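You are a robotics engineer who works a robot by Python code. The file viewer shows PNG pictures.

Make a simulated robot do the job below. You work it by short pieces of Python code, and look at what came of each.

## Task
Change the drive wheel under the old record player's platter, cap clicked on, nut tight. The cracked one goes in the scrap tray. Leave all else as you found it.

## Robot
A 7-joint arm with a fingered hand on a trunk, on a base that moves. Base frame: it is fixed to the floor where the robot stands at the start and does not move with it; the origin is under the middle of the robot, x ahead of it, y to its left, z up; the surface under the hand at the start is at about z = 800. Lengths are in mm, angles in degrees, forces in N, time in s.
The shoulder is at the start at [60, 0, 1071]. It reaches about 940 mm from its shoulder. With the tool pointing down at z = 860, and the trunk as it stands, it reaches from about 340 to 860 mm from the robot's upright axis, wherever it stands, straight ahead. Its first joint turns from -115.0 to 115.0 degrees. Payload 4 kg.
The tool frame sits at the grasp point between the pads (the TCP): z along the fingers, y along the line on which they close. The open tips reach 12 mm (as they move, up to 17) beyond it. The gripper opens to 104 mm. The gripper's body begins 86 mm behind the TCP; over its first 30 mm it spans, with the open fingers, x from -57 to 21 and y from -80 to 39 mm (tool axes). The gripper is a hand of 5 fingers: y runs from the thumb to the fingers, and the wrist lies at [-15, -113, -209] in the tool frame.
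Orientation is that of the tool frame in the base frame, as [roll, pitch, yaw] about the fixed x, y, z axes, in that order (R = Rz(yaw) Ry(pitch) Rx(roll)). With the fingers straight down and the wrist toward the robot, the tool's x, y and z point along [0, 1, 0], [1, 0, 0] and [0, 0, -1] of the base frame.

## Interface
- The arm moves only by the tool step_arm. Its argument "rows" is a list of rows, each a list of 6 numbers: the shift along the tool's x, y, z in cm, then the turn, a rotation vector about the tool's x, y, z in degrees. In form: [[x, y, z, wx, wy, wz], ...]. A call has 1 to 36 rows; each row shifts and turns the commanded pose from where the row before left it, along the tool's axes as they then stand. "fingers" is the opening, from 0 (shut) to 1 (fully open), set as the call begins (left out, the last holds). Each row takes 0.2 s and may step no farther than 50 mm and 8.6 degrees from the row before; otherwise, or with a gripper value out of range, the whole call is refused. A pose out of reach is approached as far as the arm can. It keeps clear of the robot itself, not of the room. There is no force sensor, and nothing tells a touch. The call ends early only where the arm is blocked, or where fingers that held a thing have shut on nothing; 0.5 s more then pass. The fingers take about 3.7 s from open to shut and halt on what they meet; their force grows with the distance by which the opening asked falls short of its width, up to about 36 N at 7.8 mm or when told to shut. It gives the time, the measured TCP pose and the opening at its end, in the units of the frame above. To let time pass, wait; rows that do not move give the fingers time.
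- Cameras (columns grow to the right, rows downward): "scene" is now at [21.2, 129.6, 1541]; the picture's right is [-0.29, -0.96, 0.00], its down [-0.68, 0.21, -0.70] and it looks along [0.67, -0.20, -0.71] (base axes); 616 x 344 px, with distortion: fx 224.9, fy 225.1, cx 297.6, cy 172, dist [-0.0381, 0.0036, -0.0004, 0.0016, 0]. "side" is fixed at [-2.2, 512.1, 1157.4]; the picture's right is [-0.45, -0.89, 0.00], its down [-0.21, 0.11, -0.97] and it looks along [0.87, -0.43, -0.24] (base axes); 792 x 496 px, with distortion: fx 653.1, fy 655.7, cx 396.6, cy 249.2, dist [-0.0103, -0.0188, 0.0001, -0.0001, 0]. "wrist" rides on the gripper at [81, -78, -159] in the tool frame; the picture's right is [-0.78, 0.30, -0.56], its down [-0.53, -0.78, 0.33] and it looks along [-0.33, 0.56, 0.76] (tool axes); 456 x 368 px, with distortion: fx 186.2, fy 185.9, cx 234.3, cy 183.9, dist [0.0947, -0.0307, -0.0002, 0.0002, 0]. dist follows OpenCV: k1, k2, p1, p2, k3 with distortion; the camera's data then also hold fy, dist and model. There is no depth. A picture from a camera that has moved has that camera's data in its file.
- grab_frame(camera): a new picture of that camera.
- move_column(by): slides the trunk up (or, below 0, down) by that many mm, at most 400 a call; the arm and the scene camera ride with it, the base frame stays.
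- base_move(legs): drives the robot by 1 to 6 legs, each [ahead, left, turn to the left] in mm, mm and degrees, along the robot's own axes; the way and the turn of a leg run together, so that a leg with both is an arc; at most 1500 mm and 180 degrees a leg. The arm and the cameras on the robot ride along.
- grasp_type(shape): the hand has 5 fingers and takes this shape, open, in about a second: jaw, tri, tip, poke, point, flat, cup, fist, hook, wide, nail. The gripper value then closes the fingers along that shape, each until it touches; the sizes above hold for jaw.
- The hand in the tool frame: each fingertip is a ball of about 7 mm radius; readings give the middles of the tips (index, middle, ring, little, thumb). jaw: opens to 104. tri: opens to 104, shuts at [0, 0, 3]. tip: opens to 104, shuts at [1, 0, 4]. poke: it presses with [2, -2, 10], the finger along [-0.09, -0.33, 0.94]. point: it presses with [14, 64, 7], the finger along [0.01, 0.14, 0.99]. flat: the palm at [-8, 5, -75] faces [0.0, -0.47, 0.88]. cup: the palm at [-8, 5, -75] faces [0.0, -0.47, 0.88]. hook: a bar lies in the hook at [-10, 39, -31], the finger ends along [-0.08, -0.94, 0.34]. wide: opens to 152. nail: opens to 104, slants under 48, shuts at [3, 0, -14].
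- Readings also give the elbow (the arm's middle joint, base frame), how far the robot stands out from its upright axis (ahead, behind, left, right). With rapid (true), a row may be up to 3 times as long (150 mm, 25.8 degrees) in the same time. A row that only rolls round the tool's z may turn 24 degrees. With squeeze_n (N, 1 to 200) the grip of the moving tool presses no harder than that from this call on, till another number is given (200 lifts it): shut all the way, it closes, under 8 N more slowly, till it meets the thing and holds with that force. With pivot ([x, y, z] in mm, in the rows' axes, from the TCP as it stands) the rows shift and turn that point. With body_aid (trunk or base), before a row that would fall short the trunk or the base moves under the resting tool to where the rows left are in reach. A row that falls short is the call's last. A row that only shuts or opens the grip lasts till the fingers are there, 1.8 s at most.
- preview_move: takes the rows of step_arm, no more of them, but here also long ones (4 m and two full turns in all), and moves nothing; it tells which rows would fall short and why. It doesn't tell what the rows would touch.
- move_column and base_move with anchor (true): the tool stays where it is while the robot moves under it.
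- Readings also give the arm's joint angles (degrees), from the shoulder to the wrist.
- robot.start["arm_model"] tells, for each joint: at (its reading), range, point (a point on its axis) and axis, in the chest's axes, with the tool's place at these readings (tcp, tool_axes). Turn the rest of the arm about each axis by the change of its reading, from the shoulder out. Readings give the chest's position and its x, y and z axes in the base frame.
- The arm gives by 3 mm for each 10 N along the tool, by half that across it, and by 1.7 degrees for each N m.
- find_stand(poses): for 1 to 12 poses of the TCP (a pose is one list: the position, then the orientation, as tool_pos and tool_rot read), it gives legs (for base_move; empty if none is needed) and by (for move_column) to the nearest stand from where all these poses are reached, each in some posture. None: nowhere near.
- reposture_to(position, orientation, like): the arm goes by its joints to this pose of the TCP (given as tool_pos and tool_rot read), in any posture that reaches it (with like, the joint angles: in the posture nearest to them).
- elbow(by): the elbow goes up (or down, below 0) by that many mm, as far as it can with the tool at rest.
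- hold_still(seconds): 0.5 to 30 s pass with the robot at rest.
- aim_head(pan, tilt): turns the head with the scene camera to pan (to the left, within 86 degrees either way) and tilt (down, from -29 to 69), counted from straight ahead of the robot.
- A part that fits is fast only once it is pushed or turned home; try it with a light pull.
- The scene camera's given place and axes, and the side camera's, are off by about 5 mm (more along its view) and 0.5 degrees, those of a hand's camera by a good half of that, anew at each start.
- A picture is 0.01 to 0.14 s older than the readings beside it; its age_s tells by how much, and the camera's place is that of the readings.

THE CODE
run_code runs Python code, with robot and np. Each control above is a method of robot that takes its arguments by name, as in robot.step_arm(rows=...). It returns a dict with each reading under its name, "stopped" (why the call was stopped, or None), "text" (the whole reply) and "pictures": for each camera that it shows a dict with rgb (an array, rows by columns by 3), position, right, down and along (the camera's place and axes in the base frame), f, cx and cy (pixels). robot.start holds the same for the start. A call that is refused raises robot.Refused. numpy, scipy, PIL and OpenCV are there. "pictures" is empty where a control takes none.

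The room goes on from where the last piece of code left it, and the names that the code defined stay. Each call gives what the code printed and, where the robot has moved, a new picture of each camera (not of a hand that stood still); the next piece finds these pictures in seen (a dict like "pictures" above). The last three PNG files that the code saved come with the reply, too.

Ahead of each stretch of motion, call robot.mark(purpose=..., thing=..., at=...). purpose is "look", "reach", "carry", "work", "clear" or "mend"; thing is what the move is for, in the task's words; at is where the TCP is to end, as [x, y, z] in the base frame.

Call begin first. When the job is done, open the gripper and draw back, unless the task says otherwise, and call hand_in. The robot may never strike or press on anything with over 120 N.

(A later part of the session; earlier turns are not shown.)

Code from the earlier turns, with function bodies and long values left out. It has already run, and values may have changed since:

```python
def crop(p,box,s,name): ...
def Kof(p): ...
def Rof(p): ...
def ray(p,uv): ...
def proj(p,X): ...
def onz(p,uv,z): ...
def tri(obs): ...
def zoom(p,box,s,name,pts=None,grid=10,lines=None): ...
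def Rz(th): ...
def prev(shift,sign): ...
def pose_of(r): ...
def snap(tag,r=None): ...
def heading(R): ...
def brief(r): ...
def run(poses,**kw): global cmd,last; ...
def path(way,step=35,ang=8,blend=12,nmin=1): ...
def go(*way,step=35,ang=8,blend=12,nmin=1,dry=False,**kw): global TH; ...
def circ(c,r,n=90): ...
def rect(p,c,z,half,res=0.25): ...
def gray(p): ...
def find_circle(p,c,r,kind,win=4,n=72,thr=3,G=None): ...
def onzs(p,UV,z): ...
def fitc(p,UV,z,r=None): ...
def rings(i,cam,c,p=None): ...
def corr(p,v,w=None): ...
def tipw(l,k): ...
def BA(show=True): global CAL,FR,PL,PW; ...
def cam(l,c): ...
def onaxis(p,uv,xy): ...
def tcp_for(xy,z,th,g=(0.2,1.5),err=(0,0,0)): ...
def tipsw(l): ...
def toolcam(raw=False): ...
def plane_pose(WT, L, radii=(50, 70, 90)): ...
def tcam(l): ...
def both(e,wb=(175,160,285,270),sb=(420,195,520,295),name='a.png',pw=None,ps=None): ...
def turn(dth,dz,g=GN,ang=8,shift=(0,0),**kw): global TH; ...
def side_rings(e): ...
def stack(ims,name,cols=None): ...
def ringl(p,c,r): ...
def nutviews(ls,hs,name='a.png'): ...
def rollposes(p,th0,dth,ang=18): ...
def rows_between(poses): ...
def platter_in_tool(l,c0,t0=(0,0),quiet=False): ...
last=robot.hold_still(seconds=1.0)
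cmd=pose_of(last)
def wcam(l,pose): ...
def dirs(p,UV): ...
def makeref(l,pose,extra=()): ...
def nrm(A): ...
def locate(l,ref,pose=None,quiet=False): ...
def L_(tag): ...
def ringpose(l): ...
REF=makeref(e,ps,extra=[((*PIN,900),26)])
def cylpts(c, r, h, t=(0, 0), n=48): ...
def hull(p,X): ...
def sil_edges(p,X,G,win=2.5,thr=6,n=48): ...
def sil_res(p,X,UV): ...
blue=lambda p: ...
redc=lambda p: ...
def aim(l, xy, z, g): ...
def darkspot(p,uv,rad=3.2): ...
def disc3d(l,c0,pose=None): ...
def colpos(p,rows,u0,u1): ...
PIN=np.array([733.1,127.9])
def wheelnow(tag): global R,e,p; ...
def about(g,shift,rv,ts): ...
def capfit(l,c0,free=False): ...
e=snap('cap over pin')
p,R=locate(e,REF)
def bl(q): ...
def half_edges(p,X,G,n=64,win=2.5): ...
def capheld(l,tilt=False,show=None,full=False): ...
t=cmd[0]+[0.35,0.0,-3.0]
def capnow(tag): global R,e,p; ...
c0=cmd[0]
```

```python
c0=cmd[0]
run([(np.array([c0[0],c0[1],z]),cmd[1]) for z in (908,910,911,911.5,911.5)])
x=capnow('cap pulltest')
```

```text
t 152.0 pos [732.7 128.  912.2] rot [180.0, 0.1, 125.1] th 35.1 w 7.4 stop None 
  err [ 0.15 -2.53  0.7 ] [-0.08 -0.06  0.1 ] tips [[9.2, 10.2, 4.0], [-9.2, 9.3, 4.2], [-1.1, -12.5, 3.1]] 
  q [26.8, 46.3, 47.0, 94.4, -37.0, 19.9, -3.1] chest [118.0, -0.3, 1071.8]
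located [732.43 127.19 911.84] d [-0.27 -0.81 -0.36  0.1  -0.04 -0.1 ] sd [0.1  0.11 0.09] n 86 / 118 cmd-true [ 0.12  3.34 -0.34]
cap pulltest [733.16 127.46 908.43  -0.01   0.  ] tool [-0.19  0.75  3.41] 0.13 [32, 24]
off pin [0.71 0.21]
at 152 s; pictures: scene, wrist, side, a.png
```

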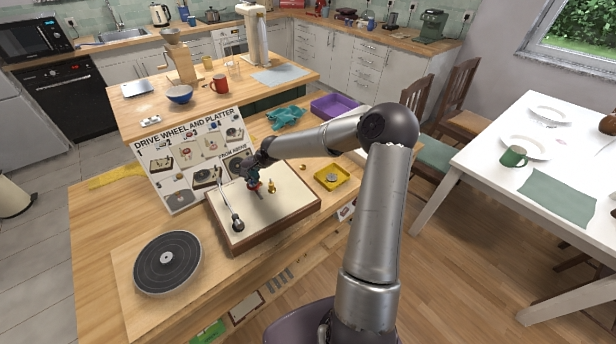

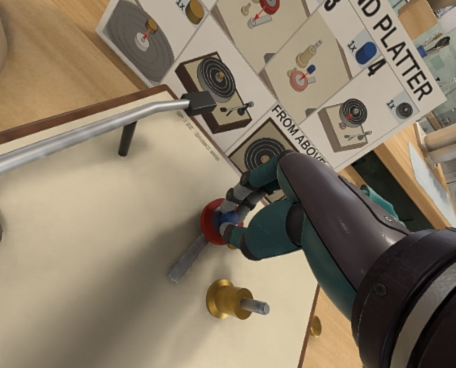

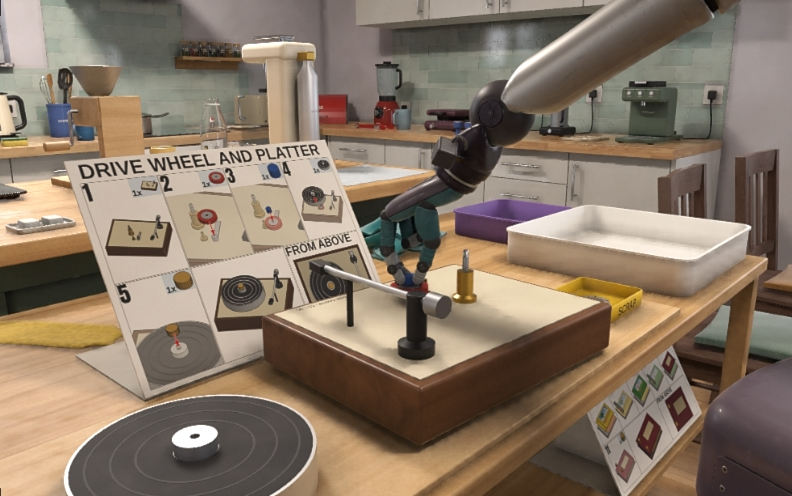

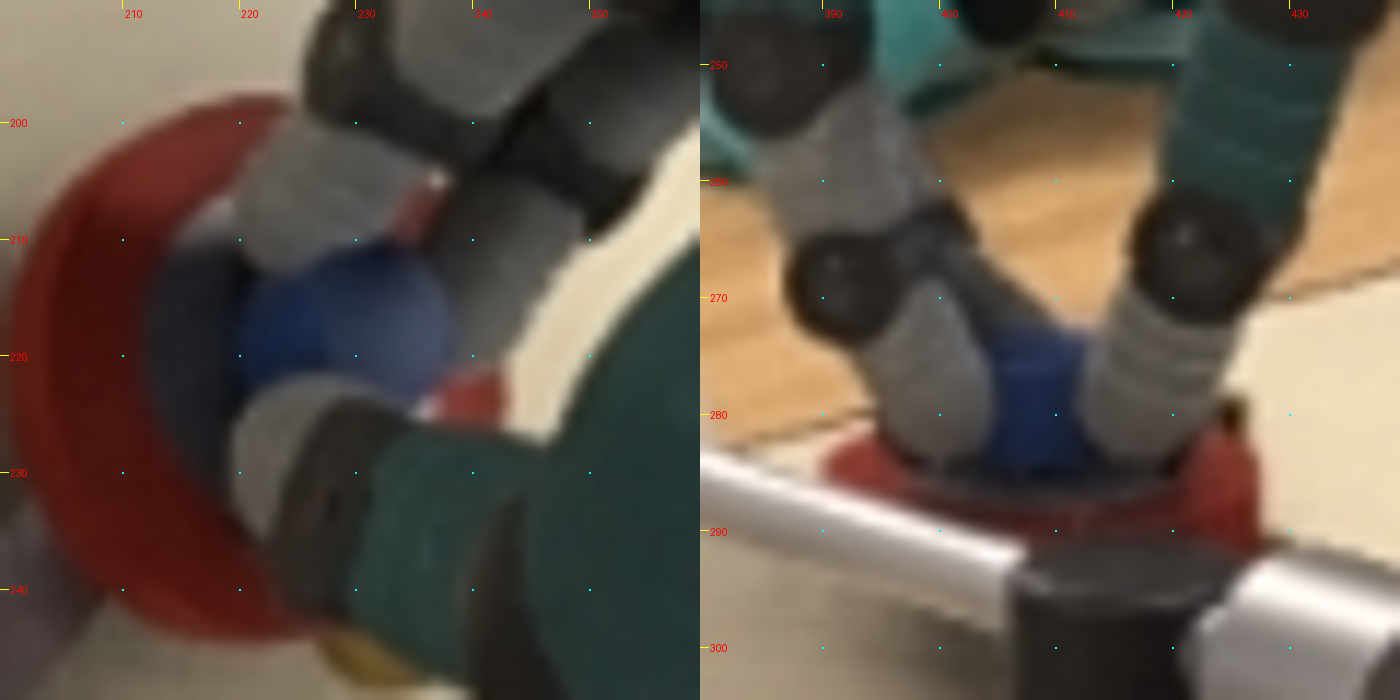

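```python
robot.mark(purpose="mend",thing="cap",at=[732,127,914])
run([cmd],fingers=0.21)
e=snap('cap loose'); p,R=locate(e,REF); x=capheld(e,full=True); print(capfit(e,x[:3]))
both(e,wb=(200,190,260,250),sb=(380,245,440,305),name='b.png')
```

```text
t 153.5 pos [732.6 128.1 912.5] rot [180.0, 0.1, 125.1] th 35.1 w 22.2 stop None 
  err [ 0.05 -2.43  1.  ] [-0.08 -0.06  0.1 ] tips [[8.9, 17.8, 3.8], [-9.0, 17.8, 3.9], [-0.1, -19.0, 3.5]] 
  q [26.8, 46.3, 47.0, 94.5, -37.0, 19.9, -3.1] chest [118.0, -0.4, 1071.9]
located [732.29 127.28 912.23] d [-0.31 -0.82 -0.27  0.11 -0.04 -0.1 ] sd [0.11 0.11 0.09] n 86 / 118 cmd-true [ 0.26  3.25 -0.73]
cap loose [733.09 128.03 907.94  -0.01   0.  ] tool [0.16 1.07 4.29] 0.17 [64, 64]
[733.14 127.39 907.41]
at 153 s; pictures: scene, wrist, side, b.png
```

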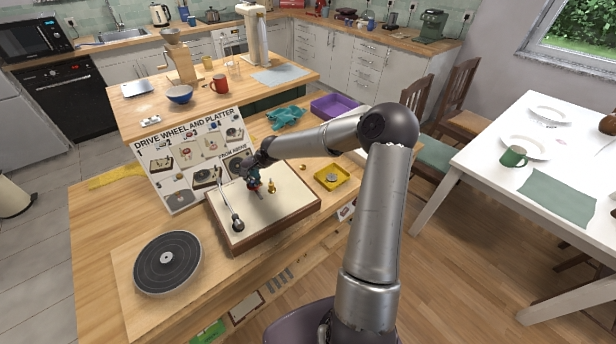

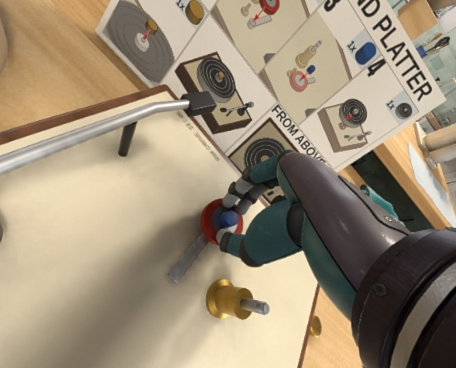

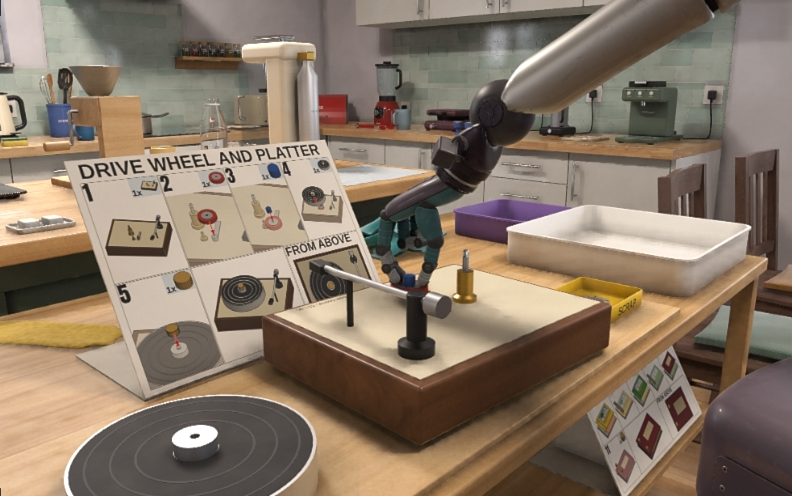

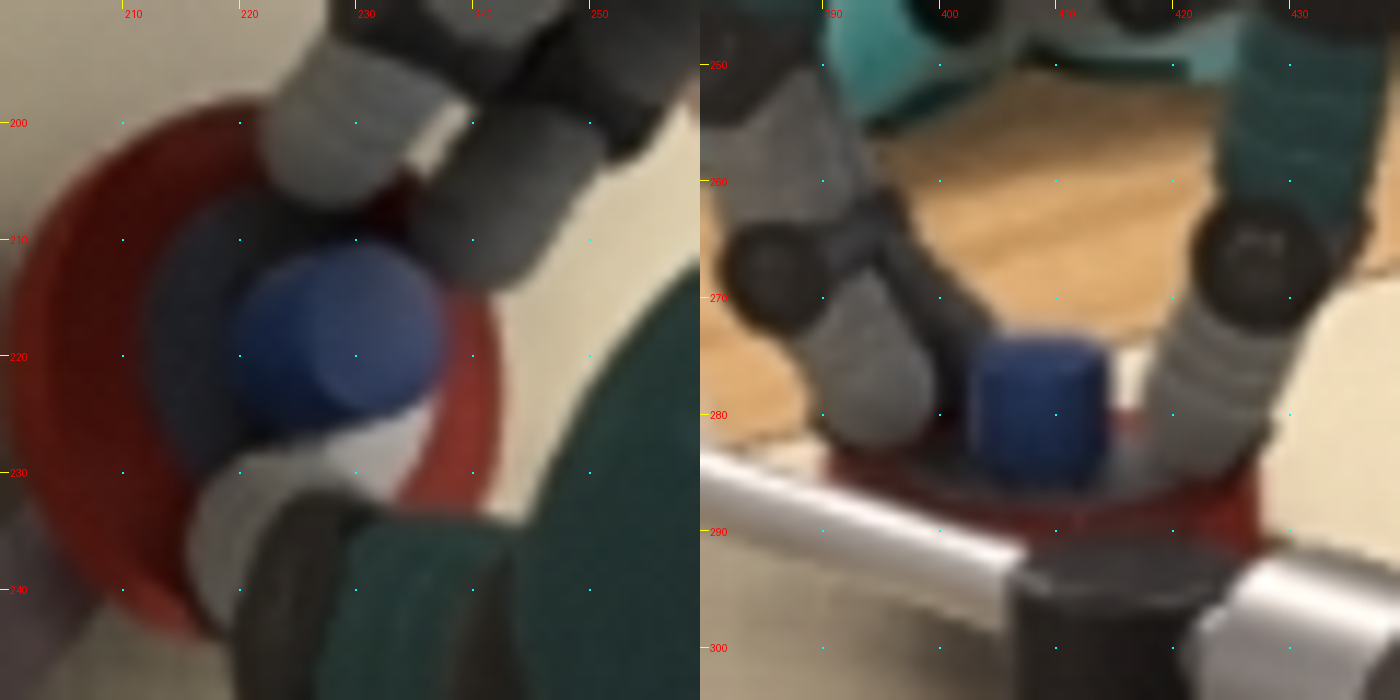

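```python
t=aim(e,PIN,914.7,(0.0,1.1,4))
run([((t+cmd[0])/2,cmd[1]),(t,cmd[1])])
run([cmd],fingers=0,squeeze_n=20)
x=capnow('cap high grip')
robot.mark(purpose="work",thing="cap",at=[732,127,912])
c0=cmd[0]
run([(c0+[0,0,d],cmd[1]) for d in (-1.5,-3.5,-5.5,-7.5,-8.5,-8.5)])
x=capnow('cap pressed2')
```

```text
t 154.1 pos [732.1 126.8 912.9] rot [180.0, 0.1, 125.1] th 35.1 w 22.2 stop None 
  err [-0.35 -3.72 -1.07] [-0.08 -0.06  0.1 ] tips [[8.9, 17.8, 3.8], [-9.0, 17.8, 3.9], [-0.1, -19.0, 3.5]] 
  q [27.0, 46.1, 47.2, 94.5, -36.9, 20.0, -3.2] chest [117.9, -0.4, 1071.9]
t 155.8 pos [733.4 126.3 914.4] rot [180.0, 0.1, 125.1] th 35.1 w 8.1 stop None 
  err [ 0.95 -4.22  0.43] [-0.08 -0.06  0.1 ] tips [[8.8, 8.9, 3.7], [-8.7, 10.6, 3.9], [0.9, -12.2, 2.6]] 
  q [27.1, 46.0, 47.3, 94.5, -36.8, 20.1, -3.3] chest [117.9, -0.4, 1071.9]
located [731.86 126.65 914.19] d [-1.54  0.35 -0.21  0.12 -0.04 -0.08] sd [0.1  0.1  0.09] n 92 / 118 cmd-true [ 0.59  3.87 -0.22]
cap high grip [732.62 127.11 910.79  -0.01   0.  ] tool [-0.05  0.88  3.4 ] 0.18 [33, 24]
off pin [ 0.17 -0.14]
t 157.1 pos [732.5 127.  910.3] rot [179.7, 0.1, 125.1] th 35.1 w 8.2 stop None 
  err [ 0.05 -3.52  4.83] [ 0.09 -0.3   0.1 ] tips [[9.1, 8.1, 2.8], [-10.0, 9.1, 3.5], [-0.3, -11.5, 2.4]] 
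  q [26.5, 46.5, 46.6, 94.5, -37.1, 19.3, -3.0] chest [117.6, 0.2, 1070.5]
located [732.13 127.65 910.3 ] d [-0.37  0.65 -0.    0.03 -0.02 -0.07] sd [0.1  0.1  0.09] n 86 / 118 cmd-true [ 0.32  2.87 -4.83]
cap pressed2 [733.31 127.68 907.66  -0.01   0.  ] tool [-0.65  0.97  2.65] 0.25 [32, 21]
off pin [0.86 0.43]
at 157 s; pictures: scene, wrist, side, a.png
```

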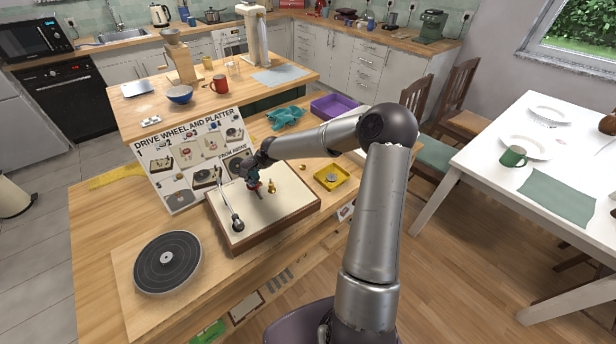

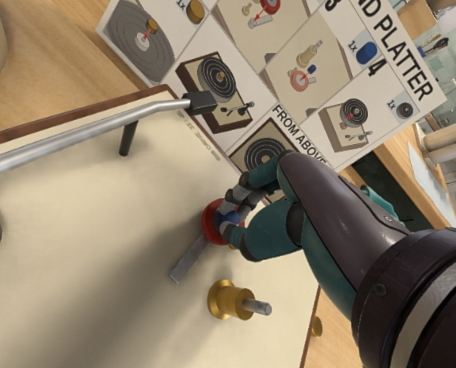

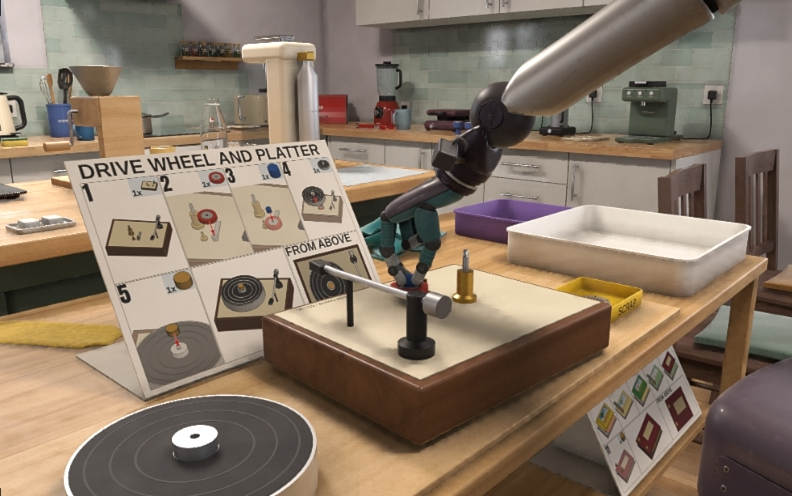

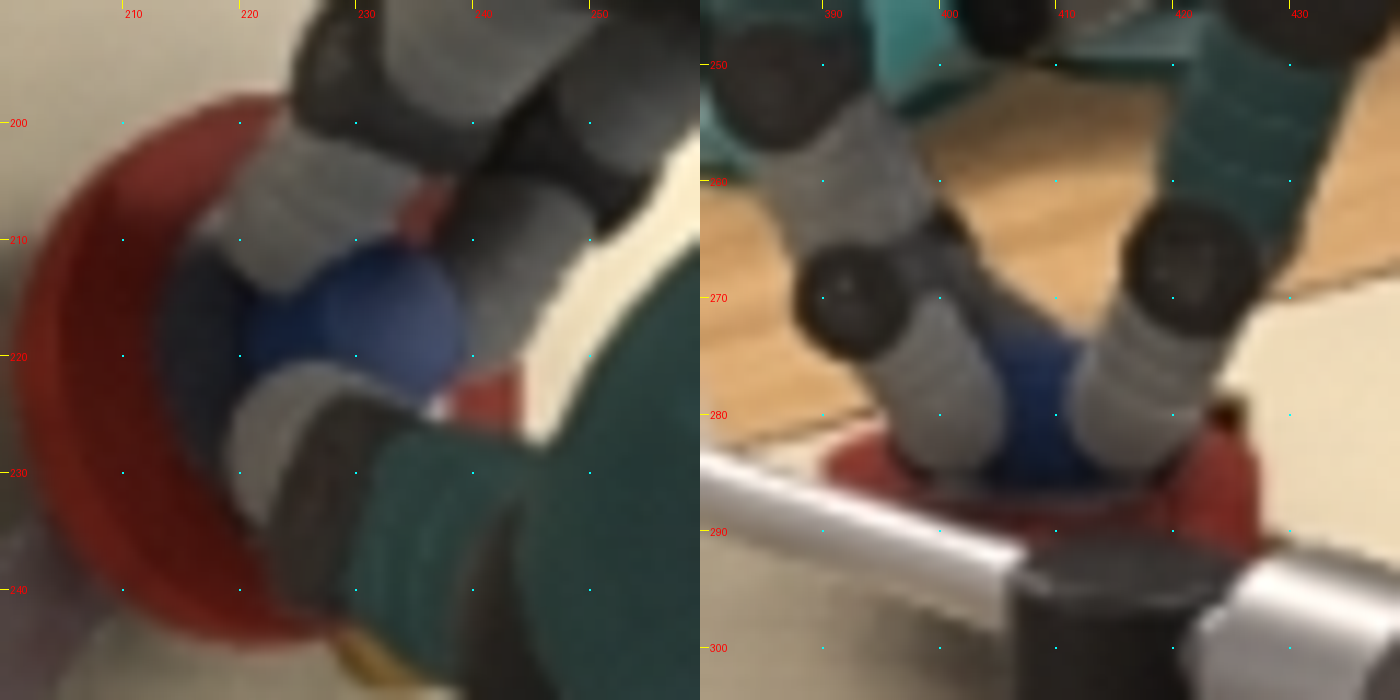

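```python
robot.mark(purpose="mend",thing="cap",at=[749,139,928])
c0=cmd[0].copy(); c0[2]=910.6
run([(c0,cmd[1])]*4,fingers=0.21)
e=snap('cap loose2'); p,R=locate(e,REF); x=capheld(e,full=True); print(capfit(e,x[:3]), capfit(L_('at cap'),x[:3]))
both(e,wb=(200,190,260,250),sb=(380,245,440,305),name='b.png')
```

```text
t 158.5 pos [732.8 127.9 911.1] rot [180.0, 0.2, 125.1] th 35.1 w 21.8 stop None 
  err [ 0.35 -2.62  0.5 ] [-0.16 -0.11  0.1 ] tips [[8.4, 18.1, 4.4], [-8.4, 17.9, 4.3], [0.2, -19.8, 2.5]] 
  q [26.6, 46.2, 46.8, 94.6, -36.9, 19.7, -3.1] chest [118.4, 2.0, 1071.9]
located [731.85 127.65 911.34] d [-0.95 -0.25  0.24  0.18  0.   -0.11] sd [0.11 0.11 0.1 ] n 85 / 118 cmd-true [ 0.6   2.86 -0.74]
cap loose2 [733.49 128.08 907.74  -0.01   0.  ] tool [-0.59  1.58  3.6 ] 0.15 [64, 64]
[734.27 127.24 907.25] [732.92 127.58 906.59]
at 159 s; pictures: scene, wrist, side, b.png
```

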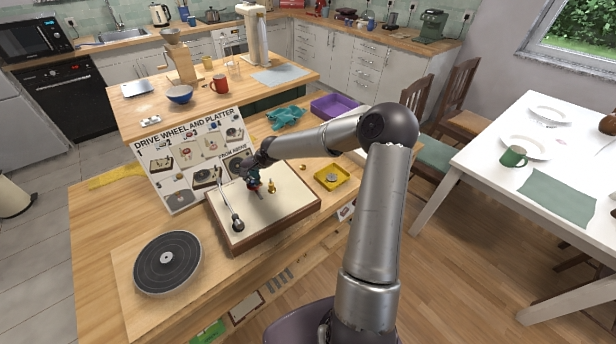

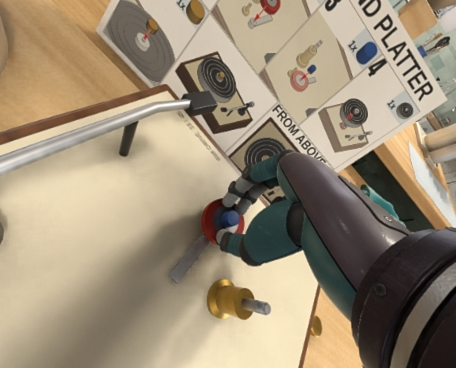

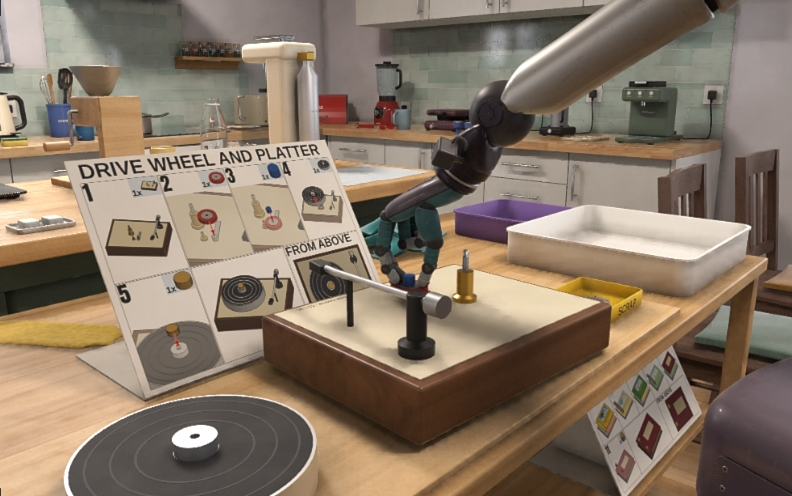

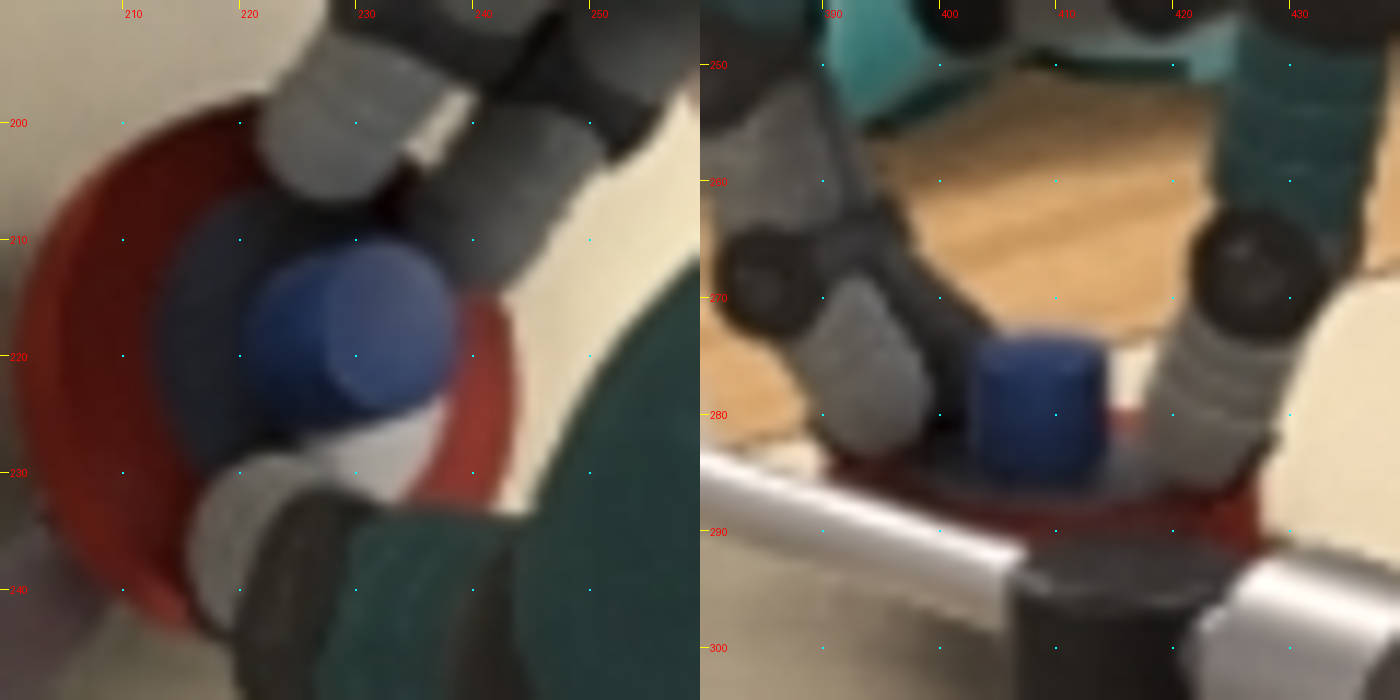

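```python
CAPGRIP=cmd[0].copy()
t=aim(e,PIN,928,(0.0,-19.8,4)); x,y,z=cmd[0]
robot.mark(purpose="work",thing="cap",at=[749,139,921])
ps=path([(x,y,z,35),(x,y,930,35),(t[0],t[1],930,35),(t[0],t[1],925,35)],10,8,3)
ps+=[(np.array([t[0],t[1],z]),Rz(35)) for z in (922.5,920,917.5,915.5,914.5,914.5)]
run(ps)
e=snap('cap thumb'); p,R=locate(e,REF)
both(e,wb=(190,200,260,270),sb=(375,245,435,305))
```

```text
t 161.2 pos [749.9 139.  922.2] rot [-179.7, 0.1, 125.1] th 35.1 w 24.5 stop None 
  err [-0.01 -3.12  7.7 ] [-0.25  0.19  0.1 ] tips [[8.4, 18.1, 4.4], [-8.4, 17.9, 4.3], [0.6, -20.4, 2.6]] 
  q [24.0, 47.6, 46.8, 89.4, -36.1, 23.4, -3.6] chest [116.5, 0.3, 1070.7]
located [749.65 138.55 922.82] d [-0.25 -0.45  0.62  0.12 -0.05 -0.12] sd [0.1  0.1  0.11] n 88 / 118 cmd-true [ 0.27  3.57 -8.32]
at 161 s; pictures: scene, wrist, side, a.png
```

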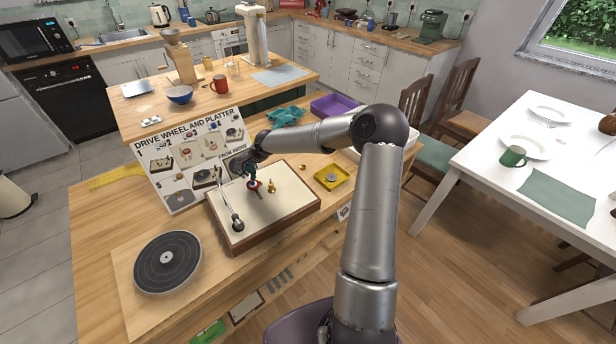

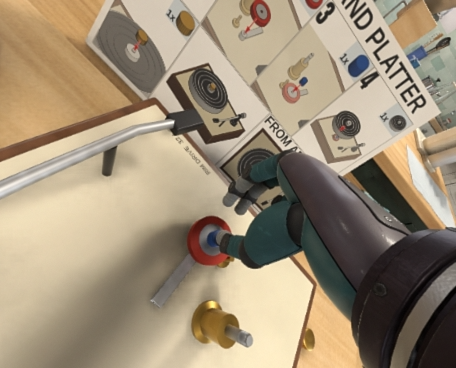

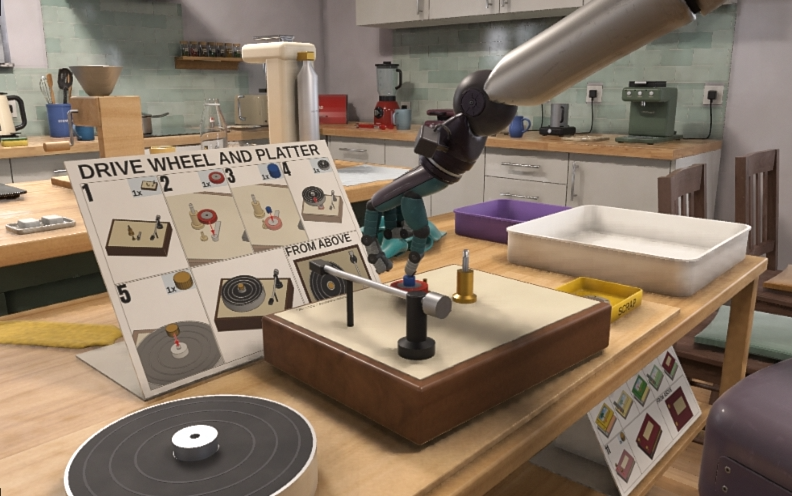

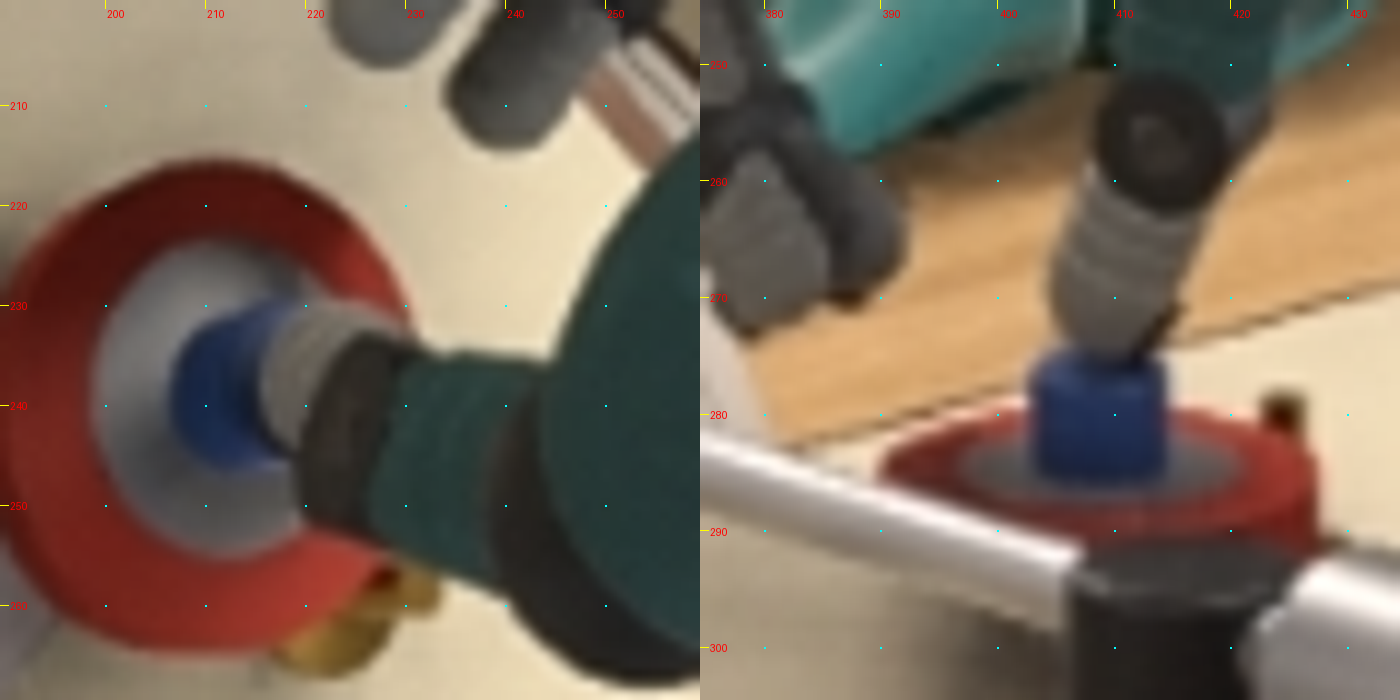

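```python
x,y,z=cmd[0]; gx,gy=CAPGRIP[:2]
robot.mark(purpose="work",thing="cap",at=[732,127,912])
ps=path([(x,y,z,35),(x,y,930,35),(gx,gy,930,35),(gx,gy,911.2,35)],10,8,3)
run(ps+ps[-1:])
e=snap('cap after thumb'); p,R=locate(e,REF); x=capheld(e,full=True); print(capfit(e,x[:3]))
stack([zoom(L_(t)['side'],(395,262,425,292),14,'a.png',grid=5) for t in ('cap reopened','cap loose2','cap after thumb')],'a.png')
capheld(L_('cap reopened'),full=True)
```

```text
t 163.0 pos [730.8 127.  912.9] rot [180.0, 0.1, 125.1] th 35.1 w 22.8 stop None 
  err [-1.65 -3.52  1.7 ] [-0.08 -0.06  0.1 ] tips [[8.4, 18.1, 4.4], [-8.4, 17.9, 4.3], [-0.7, -19.4, 3.4]] 
  q [26.7, 45.8, 46.6, 94.7, -35.8, 19.7, -4.0] chest [118.8, 1.7, 1070.6]
located [731.28 127.04 913.1 ] d [ 0.48  0.04  0.2   0.12 -0.07 -0.07] sd [0.11 0.11 0.09] n 87 / 118 cmd-true [ 1.17  3.47 -1.9 ]
cap after thumb [732.96 128.08 906.96  -0.01   0.  ] tool [-0.11  1.96  6.14] 0.18 [64, 64]
[733.02 127.57 905.77]
cap reopened [732.87 128.3  906.89  -0.01   0.  ] tool [-0.36  1.5   5.17] 0.17 [64, 64]
at 163 s; pictures: scene, wrist, side, a.png
```

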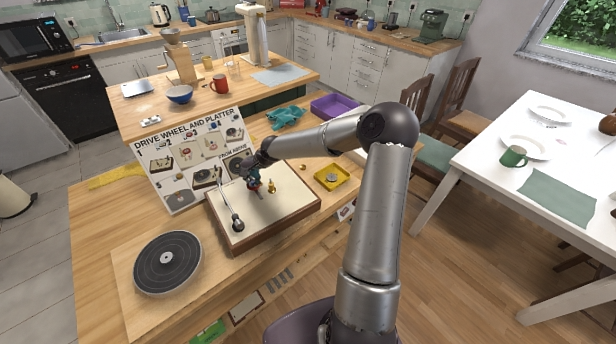

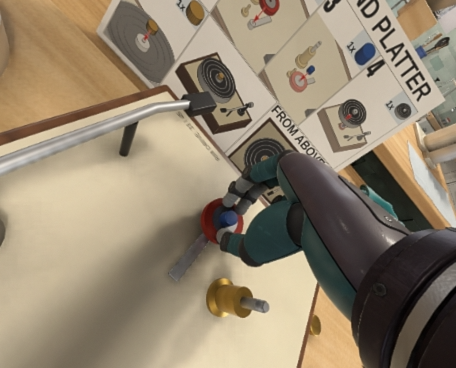

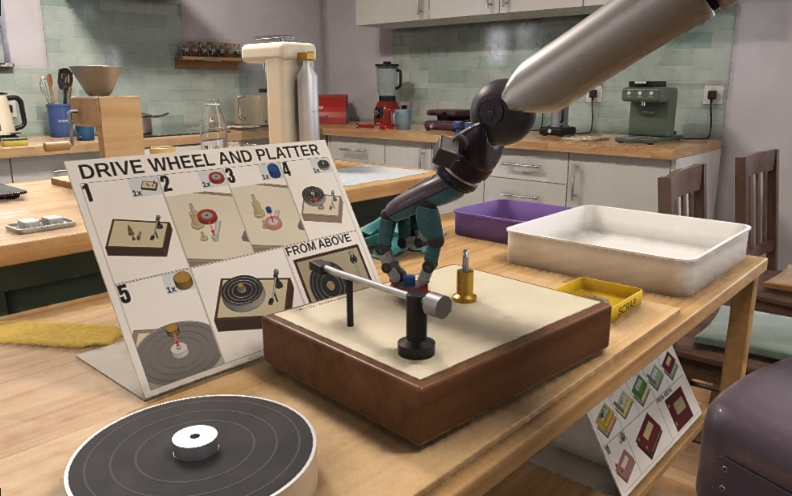

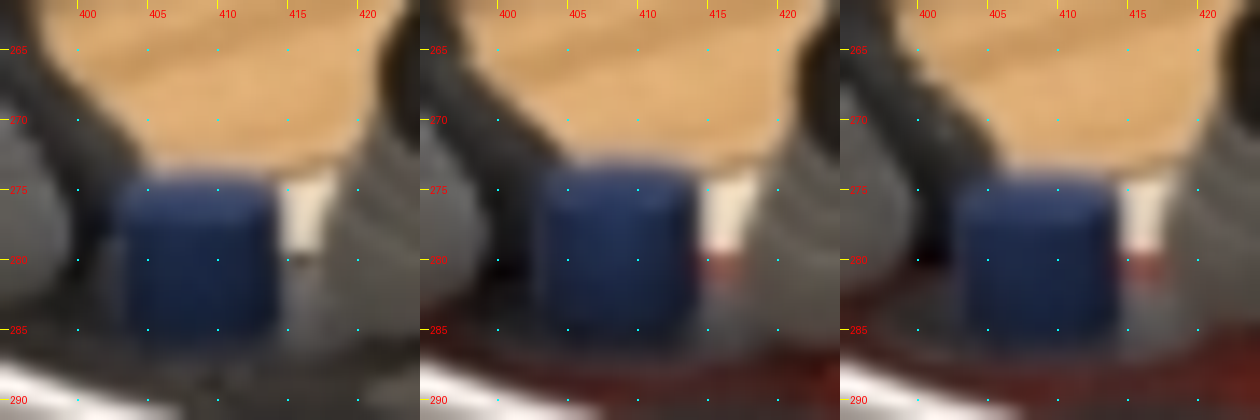

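```python
t=cmd[0]+[0.2,0.2,0]
run([(t,cmd[1]),(t,cmd[1])],fingers=0,squeeze_n=8)
x=capnow('cap test grip')
t=cmd[0]+[0,0,0.9]
run([(t,cmd[1])]*3)
x=capnow('cap test pull')
```

```text
t 164.7 pos [732.7 128.1 911.1] rot [-179.9, 0.1, 125.1] th 35.1 w 7.9 stop None 
  err [ 0.05 -2.62 -0.1 ] [-0.14  0.02  0.1 ] tips [[9.3, 11.4, 3.2], [-7.7, 9.8, 5.3], [-0.1, -13.2, 3.0]] 
  q [26.4, 46.0, 46.4, 94.5, -35.9, 19.6, -3.9] chest [118.9, 1.6, 1070.6]
located [732.18 127.34 911.77] d [-0.52 -0.76  0.67  0.15 -0.11 -0.1 ] sd [0.11 0.11 0.09] n 86 / 118 cmd-true [ 0.47  3.38 -0.57]
cap test grip [733.04 127.36 906.53  -0.01   0.  ] tool [-0.47  0.71  5.24] 0.20 [33, 26]
off pin [0.59 0.11]
t 165.4 pos [732.  127.2 912.4] rot [-179.9, 0.1, 125.1] th 35.1 w 6.5 stop None 
  err [-0.65 -3.52  0.3 ] [-0.14  0.02  0.1 ] tips [[8.7, 11.2, 4.0], [-9.2, 10.4, 5.0], [-0.1, -13.2, 3.0]] 
  q [26.6, 45.9, 46.5, 94.5, -35.8, 19.7, -4.0] chest [119.0, 1.7, 1070.6]
located [731.96 127.28 912.32] d [-0.04  0.08 -0.08  0.15 -0.09 -0.1 ] sd [0.11 0.11 0.09] n 85 / 118 cmd-true [ 0.69  3.43 -0.22]
cap test pull [732.83 127.48 906.6   -0.01   0.  ] tool [-0.33  0.82  5.72] 0.21 [33, 27]
off pin [0.38 0.23]
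at 165 s; pictures: scene, wrist, side, a.png
```

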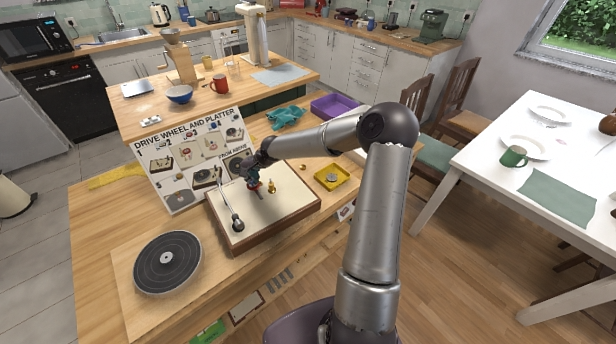

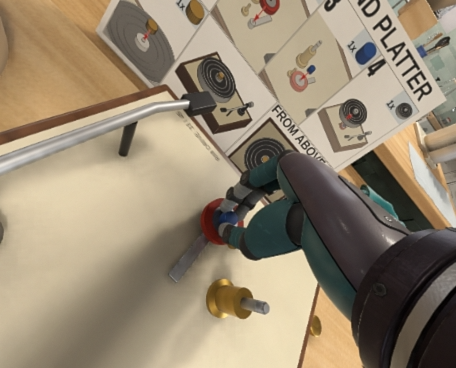

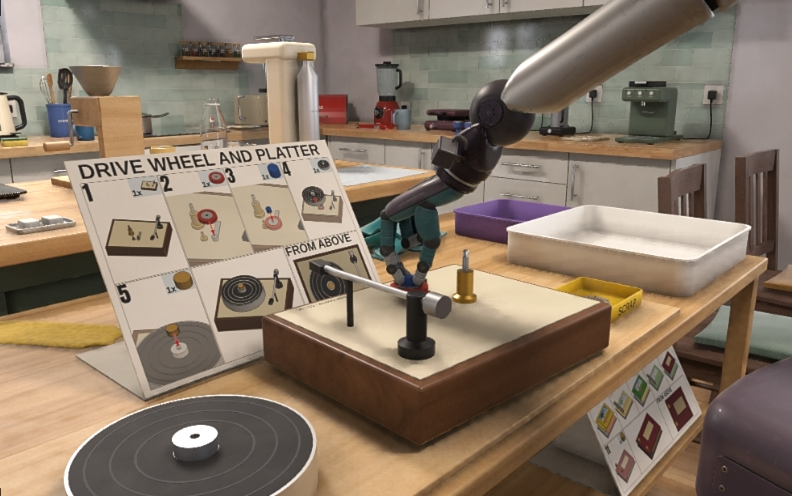

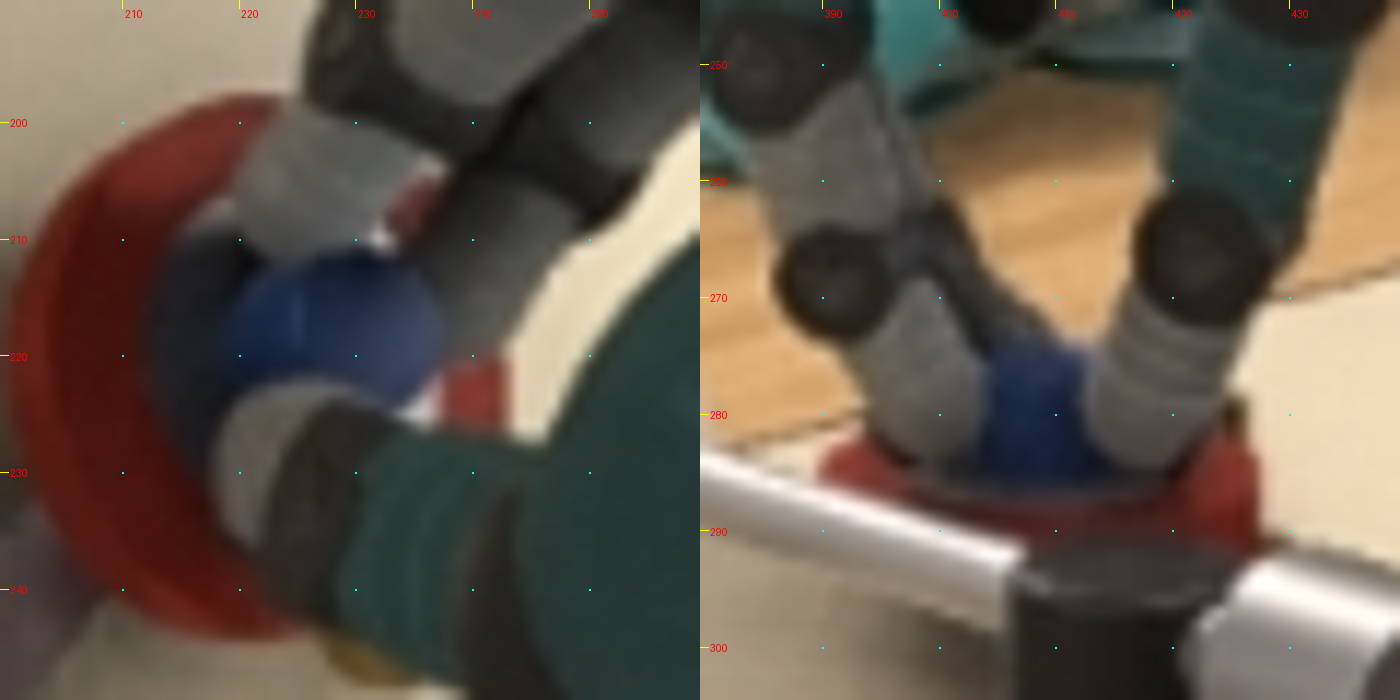

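```python
robot.mark(purpose="clear",thing="cap",at=[732,127,913])
run([cmd],fingers=0.24)
e=snap('cap done'); p,R=locate(e,REF); x=capheld(e,full=True)
assert x[2]<907.3
PLP=np.array([540.5,438.5])
robot.mark(purpose="reach",thing="platter",at=[540,438,858])
x,y,z=cmd[0]; t=PLP+[0,1.5]
ps=path([(x,y,z,35),(x,y,995,35),(*t,985,38),(*t,880,38)],38,8,12)
run(ps+ps[-1:],fingers=0.48); TH=38
e=snap('over hub2'); p,R=pose_of(last); c=platter_in_tool(e,R.T@(np.array([*PLP,846])-p))
```

```text
t 166.9 pos [732.8 127.  912.4] rot [-179.9, 0.1, 125.1] th 35.1 w 24.4 stop None 
  err [ 0.15 -3.72  0.3 ] [-0.14  0.02  0.1 ] tips [[9.4, 18.6, 4.0], [-8.2, 19.6, 4.3], [0.6, -21.1, 3.0]] 
  q [26.6, 45.9, 46.6, 94.5, -35.8, 19.8, -4.0] chest [118.7, 1.6, 1070.6]
located [731.92 127.14 913.02] d [-0.88  0.14  0.62  0.16 -0.12 -0.11] sd [0.11 0.11 0.09] n 85 / 118 cmd-true [ 0.73  3.58 -0.92]
cap done [732.78 128.14 907.03  -0.01   0.  ] tool [0.33 1.27 5.99] 0.15 [64, 64]
t 170.7 pos [540.8 437.6 879.5] rot [-179.7, -0.1, 127.6] th 37.6 w 47.7 stop None 
  err [ 0.3 -2.4 -0.5] [-0.1  0.3 -0.4] tips [[9.0, 32.0, 4.4], [-8.9, 32.1, 4.4], [0.7, -32.8, 3.1]] 
  q [-41.1, 38.7, 13.3, 99.2, -69.2, 16.1, 74.8] chest [117.2, 2.5, 1070.5]
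platter in tool [ 0.54  1.32 33.15] tilt [-0.14  0.2 ] rms 0.13 [50, 51, 54] in cmd frame [541.21 441.23 846.85]
at 171 s; pictures: scene, wrist, side
```

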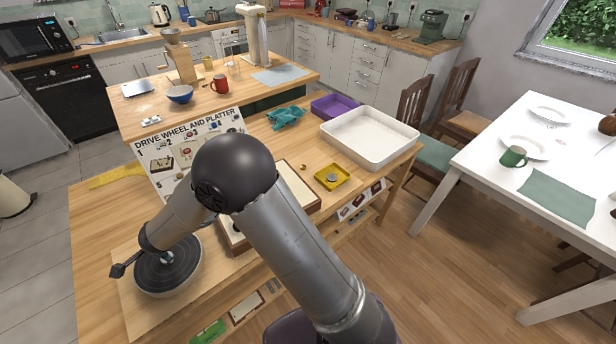

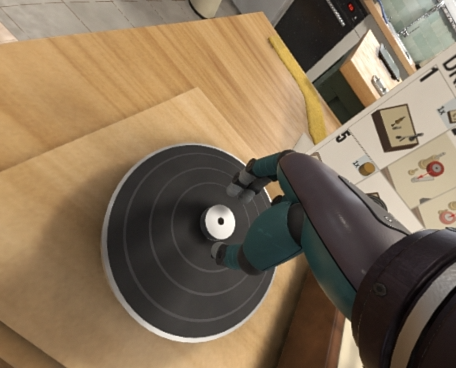

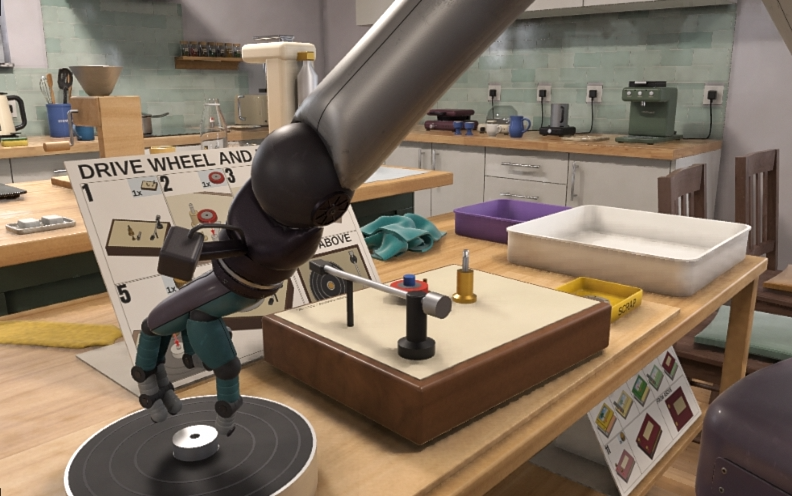

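```python
p=cmd[0]+cmd[1]@(c-[0,0.6,11.2])
run([(p+[0,0,d],cmd[1]) for d in (18,12,6.5,2.5,0.7,0,0)],fingers=0.43)
e=snap('at hub2'); c=platter_in_tool(e,(0,.6,11.2)); both(e,sb=(140,385,255,480))
```

```text
t 172.2 pos [542.9 438.5 857.1] rot [-179.7, 0.0, 127.6] th 37.6 w 45.5 stop None 
  err [ 2.17 -2.36 -0.95] [-0.18  0.24 -0.4 ] tips [[8.6, 29.9, 4.5], [-8.6, 29.9, 3.8], [0.3, -29.8, 2.3]] 
  q [-44.9, 41.1, 8.3, 98.8, -73.6, 13.1, 81.0] chest [117.2, 2.5, 1070.5]
platter in tool [ 0.39 -0.72 11.81] tilt [-0.04  0.23] rms 0.12 [44, 50, 57] in cmd frame [539.93 440.73 846.25]
at 172 s; pictures: scene, wrist, side, a.png
```

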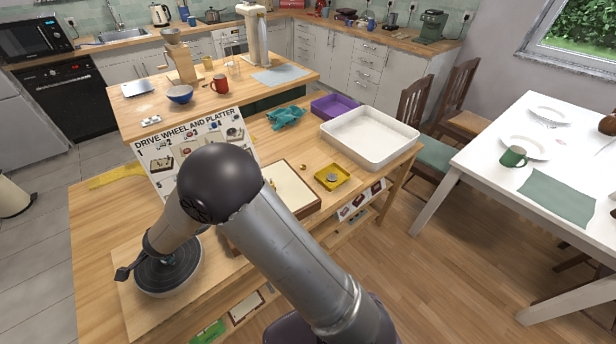

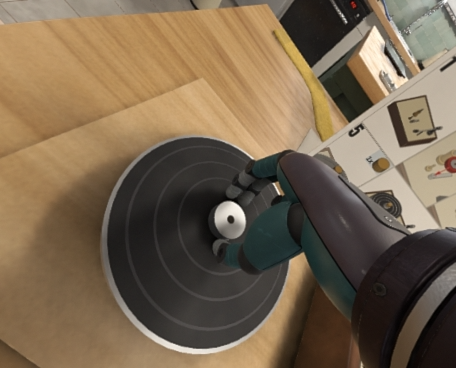

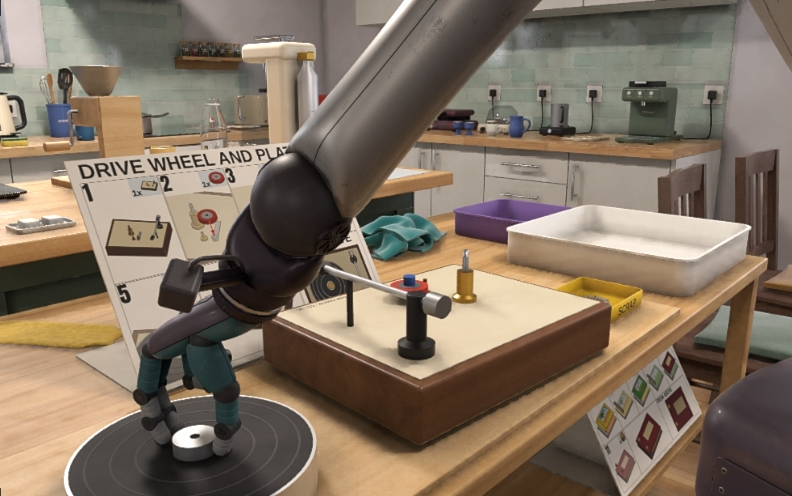

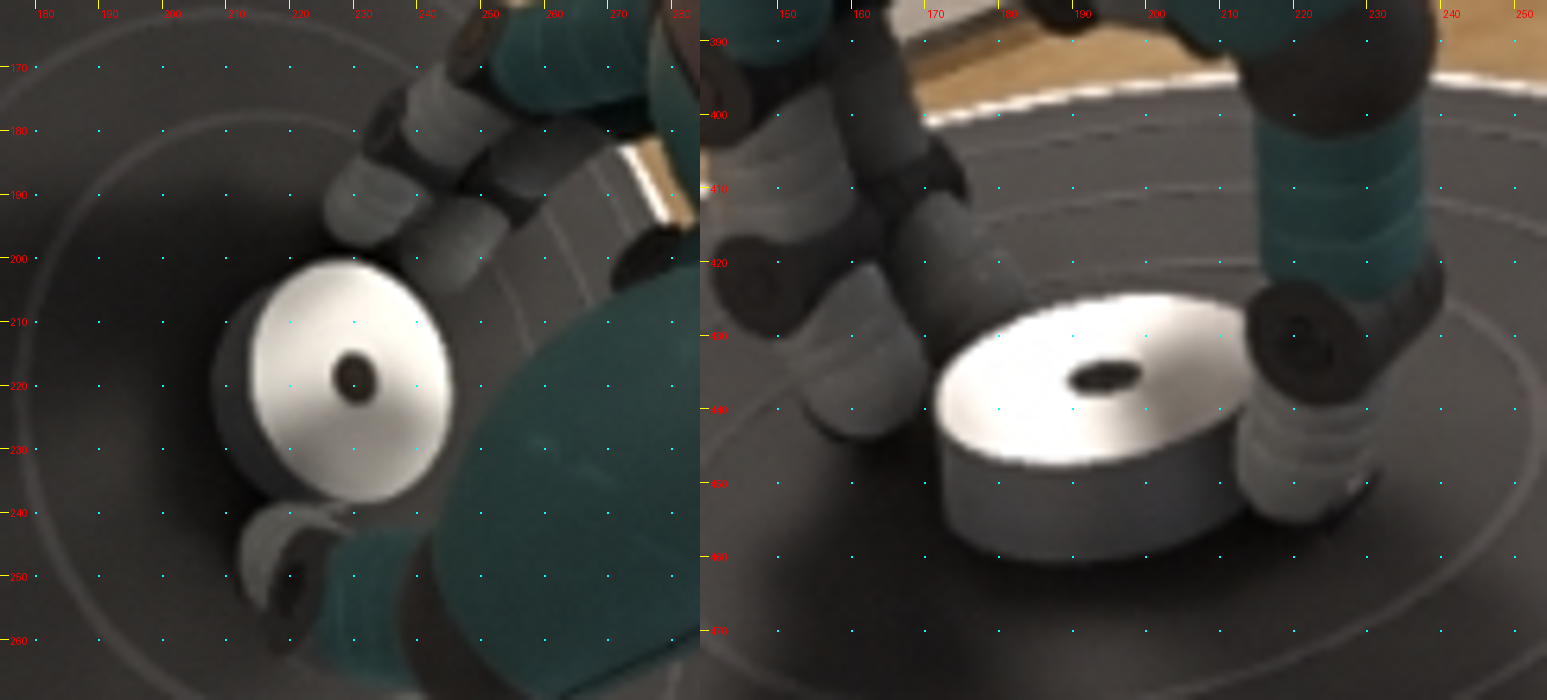

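```python
p=cmd[0]+cmd[1]@((c-[0,0.6,11.1])*[1,.8,.8])
run([(p,cmd[1])]*2)
e=snap('at hub3'); c=platter_in_tool(e,(0,.6,11.2))
if abs(c[0])<0.5:
    run([cmd],fingers=0,squeeze_n=13)
    e=snap('hub gripped2'); c=platter_in_tool(e,(0,.6,11.2))
both(e,sb=(140,385,255,480))
```

```text
t 172.7 pos [539.7 438.8 855.9] rot [-179.7, 0.0, 127.6] th 37.6 w 45.5 stop None 
  err [ 0.04 -1.73 -1.59] [-0.18  0.24 -0.4 ] tips [[8.6, 29.9, 4.5], [-8.6, 29.9, 3.8], [0.3, -29.8, 2.3]] 
  q [-45.5, 41.1, 7.7, 99.0, -74.1, 12.8, 81.8] chest [117.2, 2.6, 1070.5]
platter in tool [-0.42  0.4  10.97] tilt [-0.03  0.17] rms 0.11 [43, 51, 56] in cmd frame [540.23 440.44 846.52]
t 174.4 pos [539.9 438.3 855.7] rot [-179.8, 0.0, 127.6] th 37.6 w 29.6 stop None 
  err [ 0.24 -2.23 -1.79] [-0.12  0.16 -0.4 ] tips [[8.9, 20.4, 4.0], [-9.4, 21.1, 3.1], [0.3, -22.6, 3.2]] 
  q [-45.6, 41.1, 7.5, 99.1, -74.3, 12.6, 82.2] chest [117.3, 2.4, 1070.5]
platter in tool [ 0.05  0.65 10.76] tilt [-0.11  0.16] rms 0.14 [46, 52, 55] in cmd frame [540.14 440.97 846.72]
at 174 s; pictures: scene, wrist, side, a.png
```

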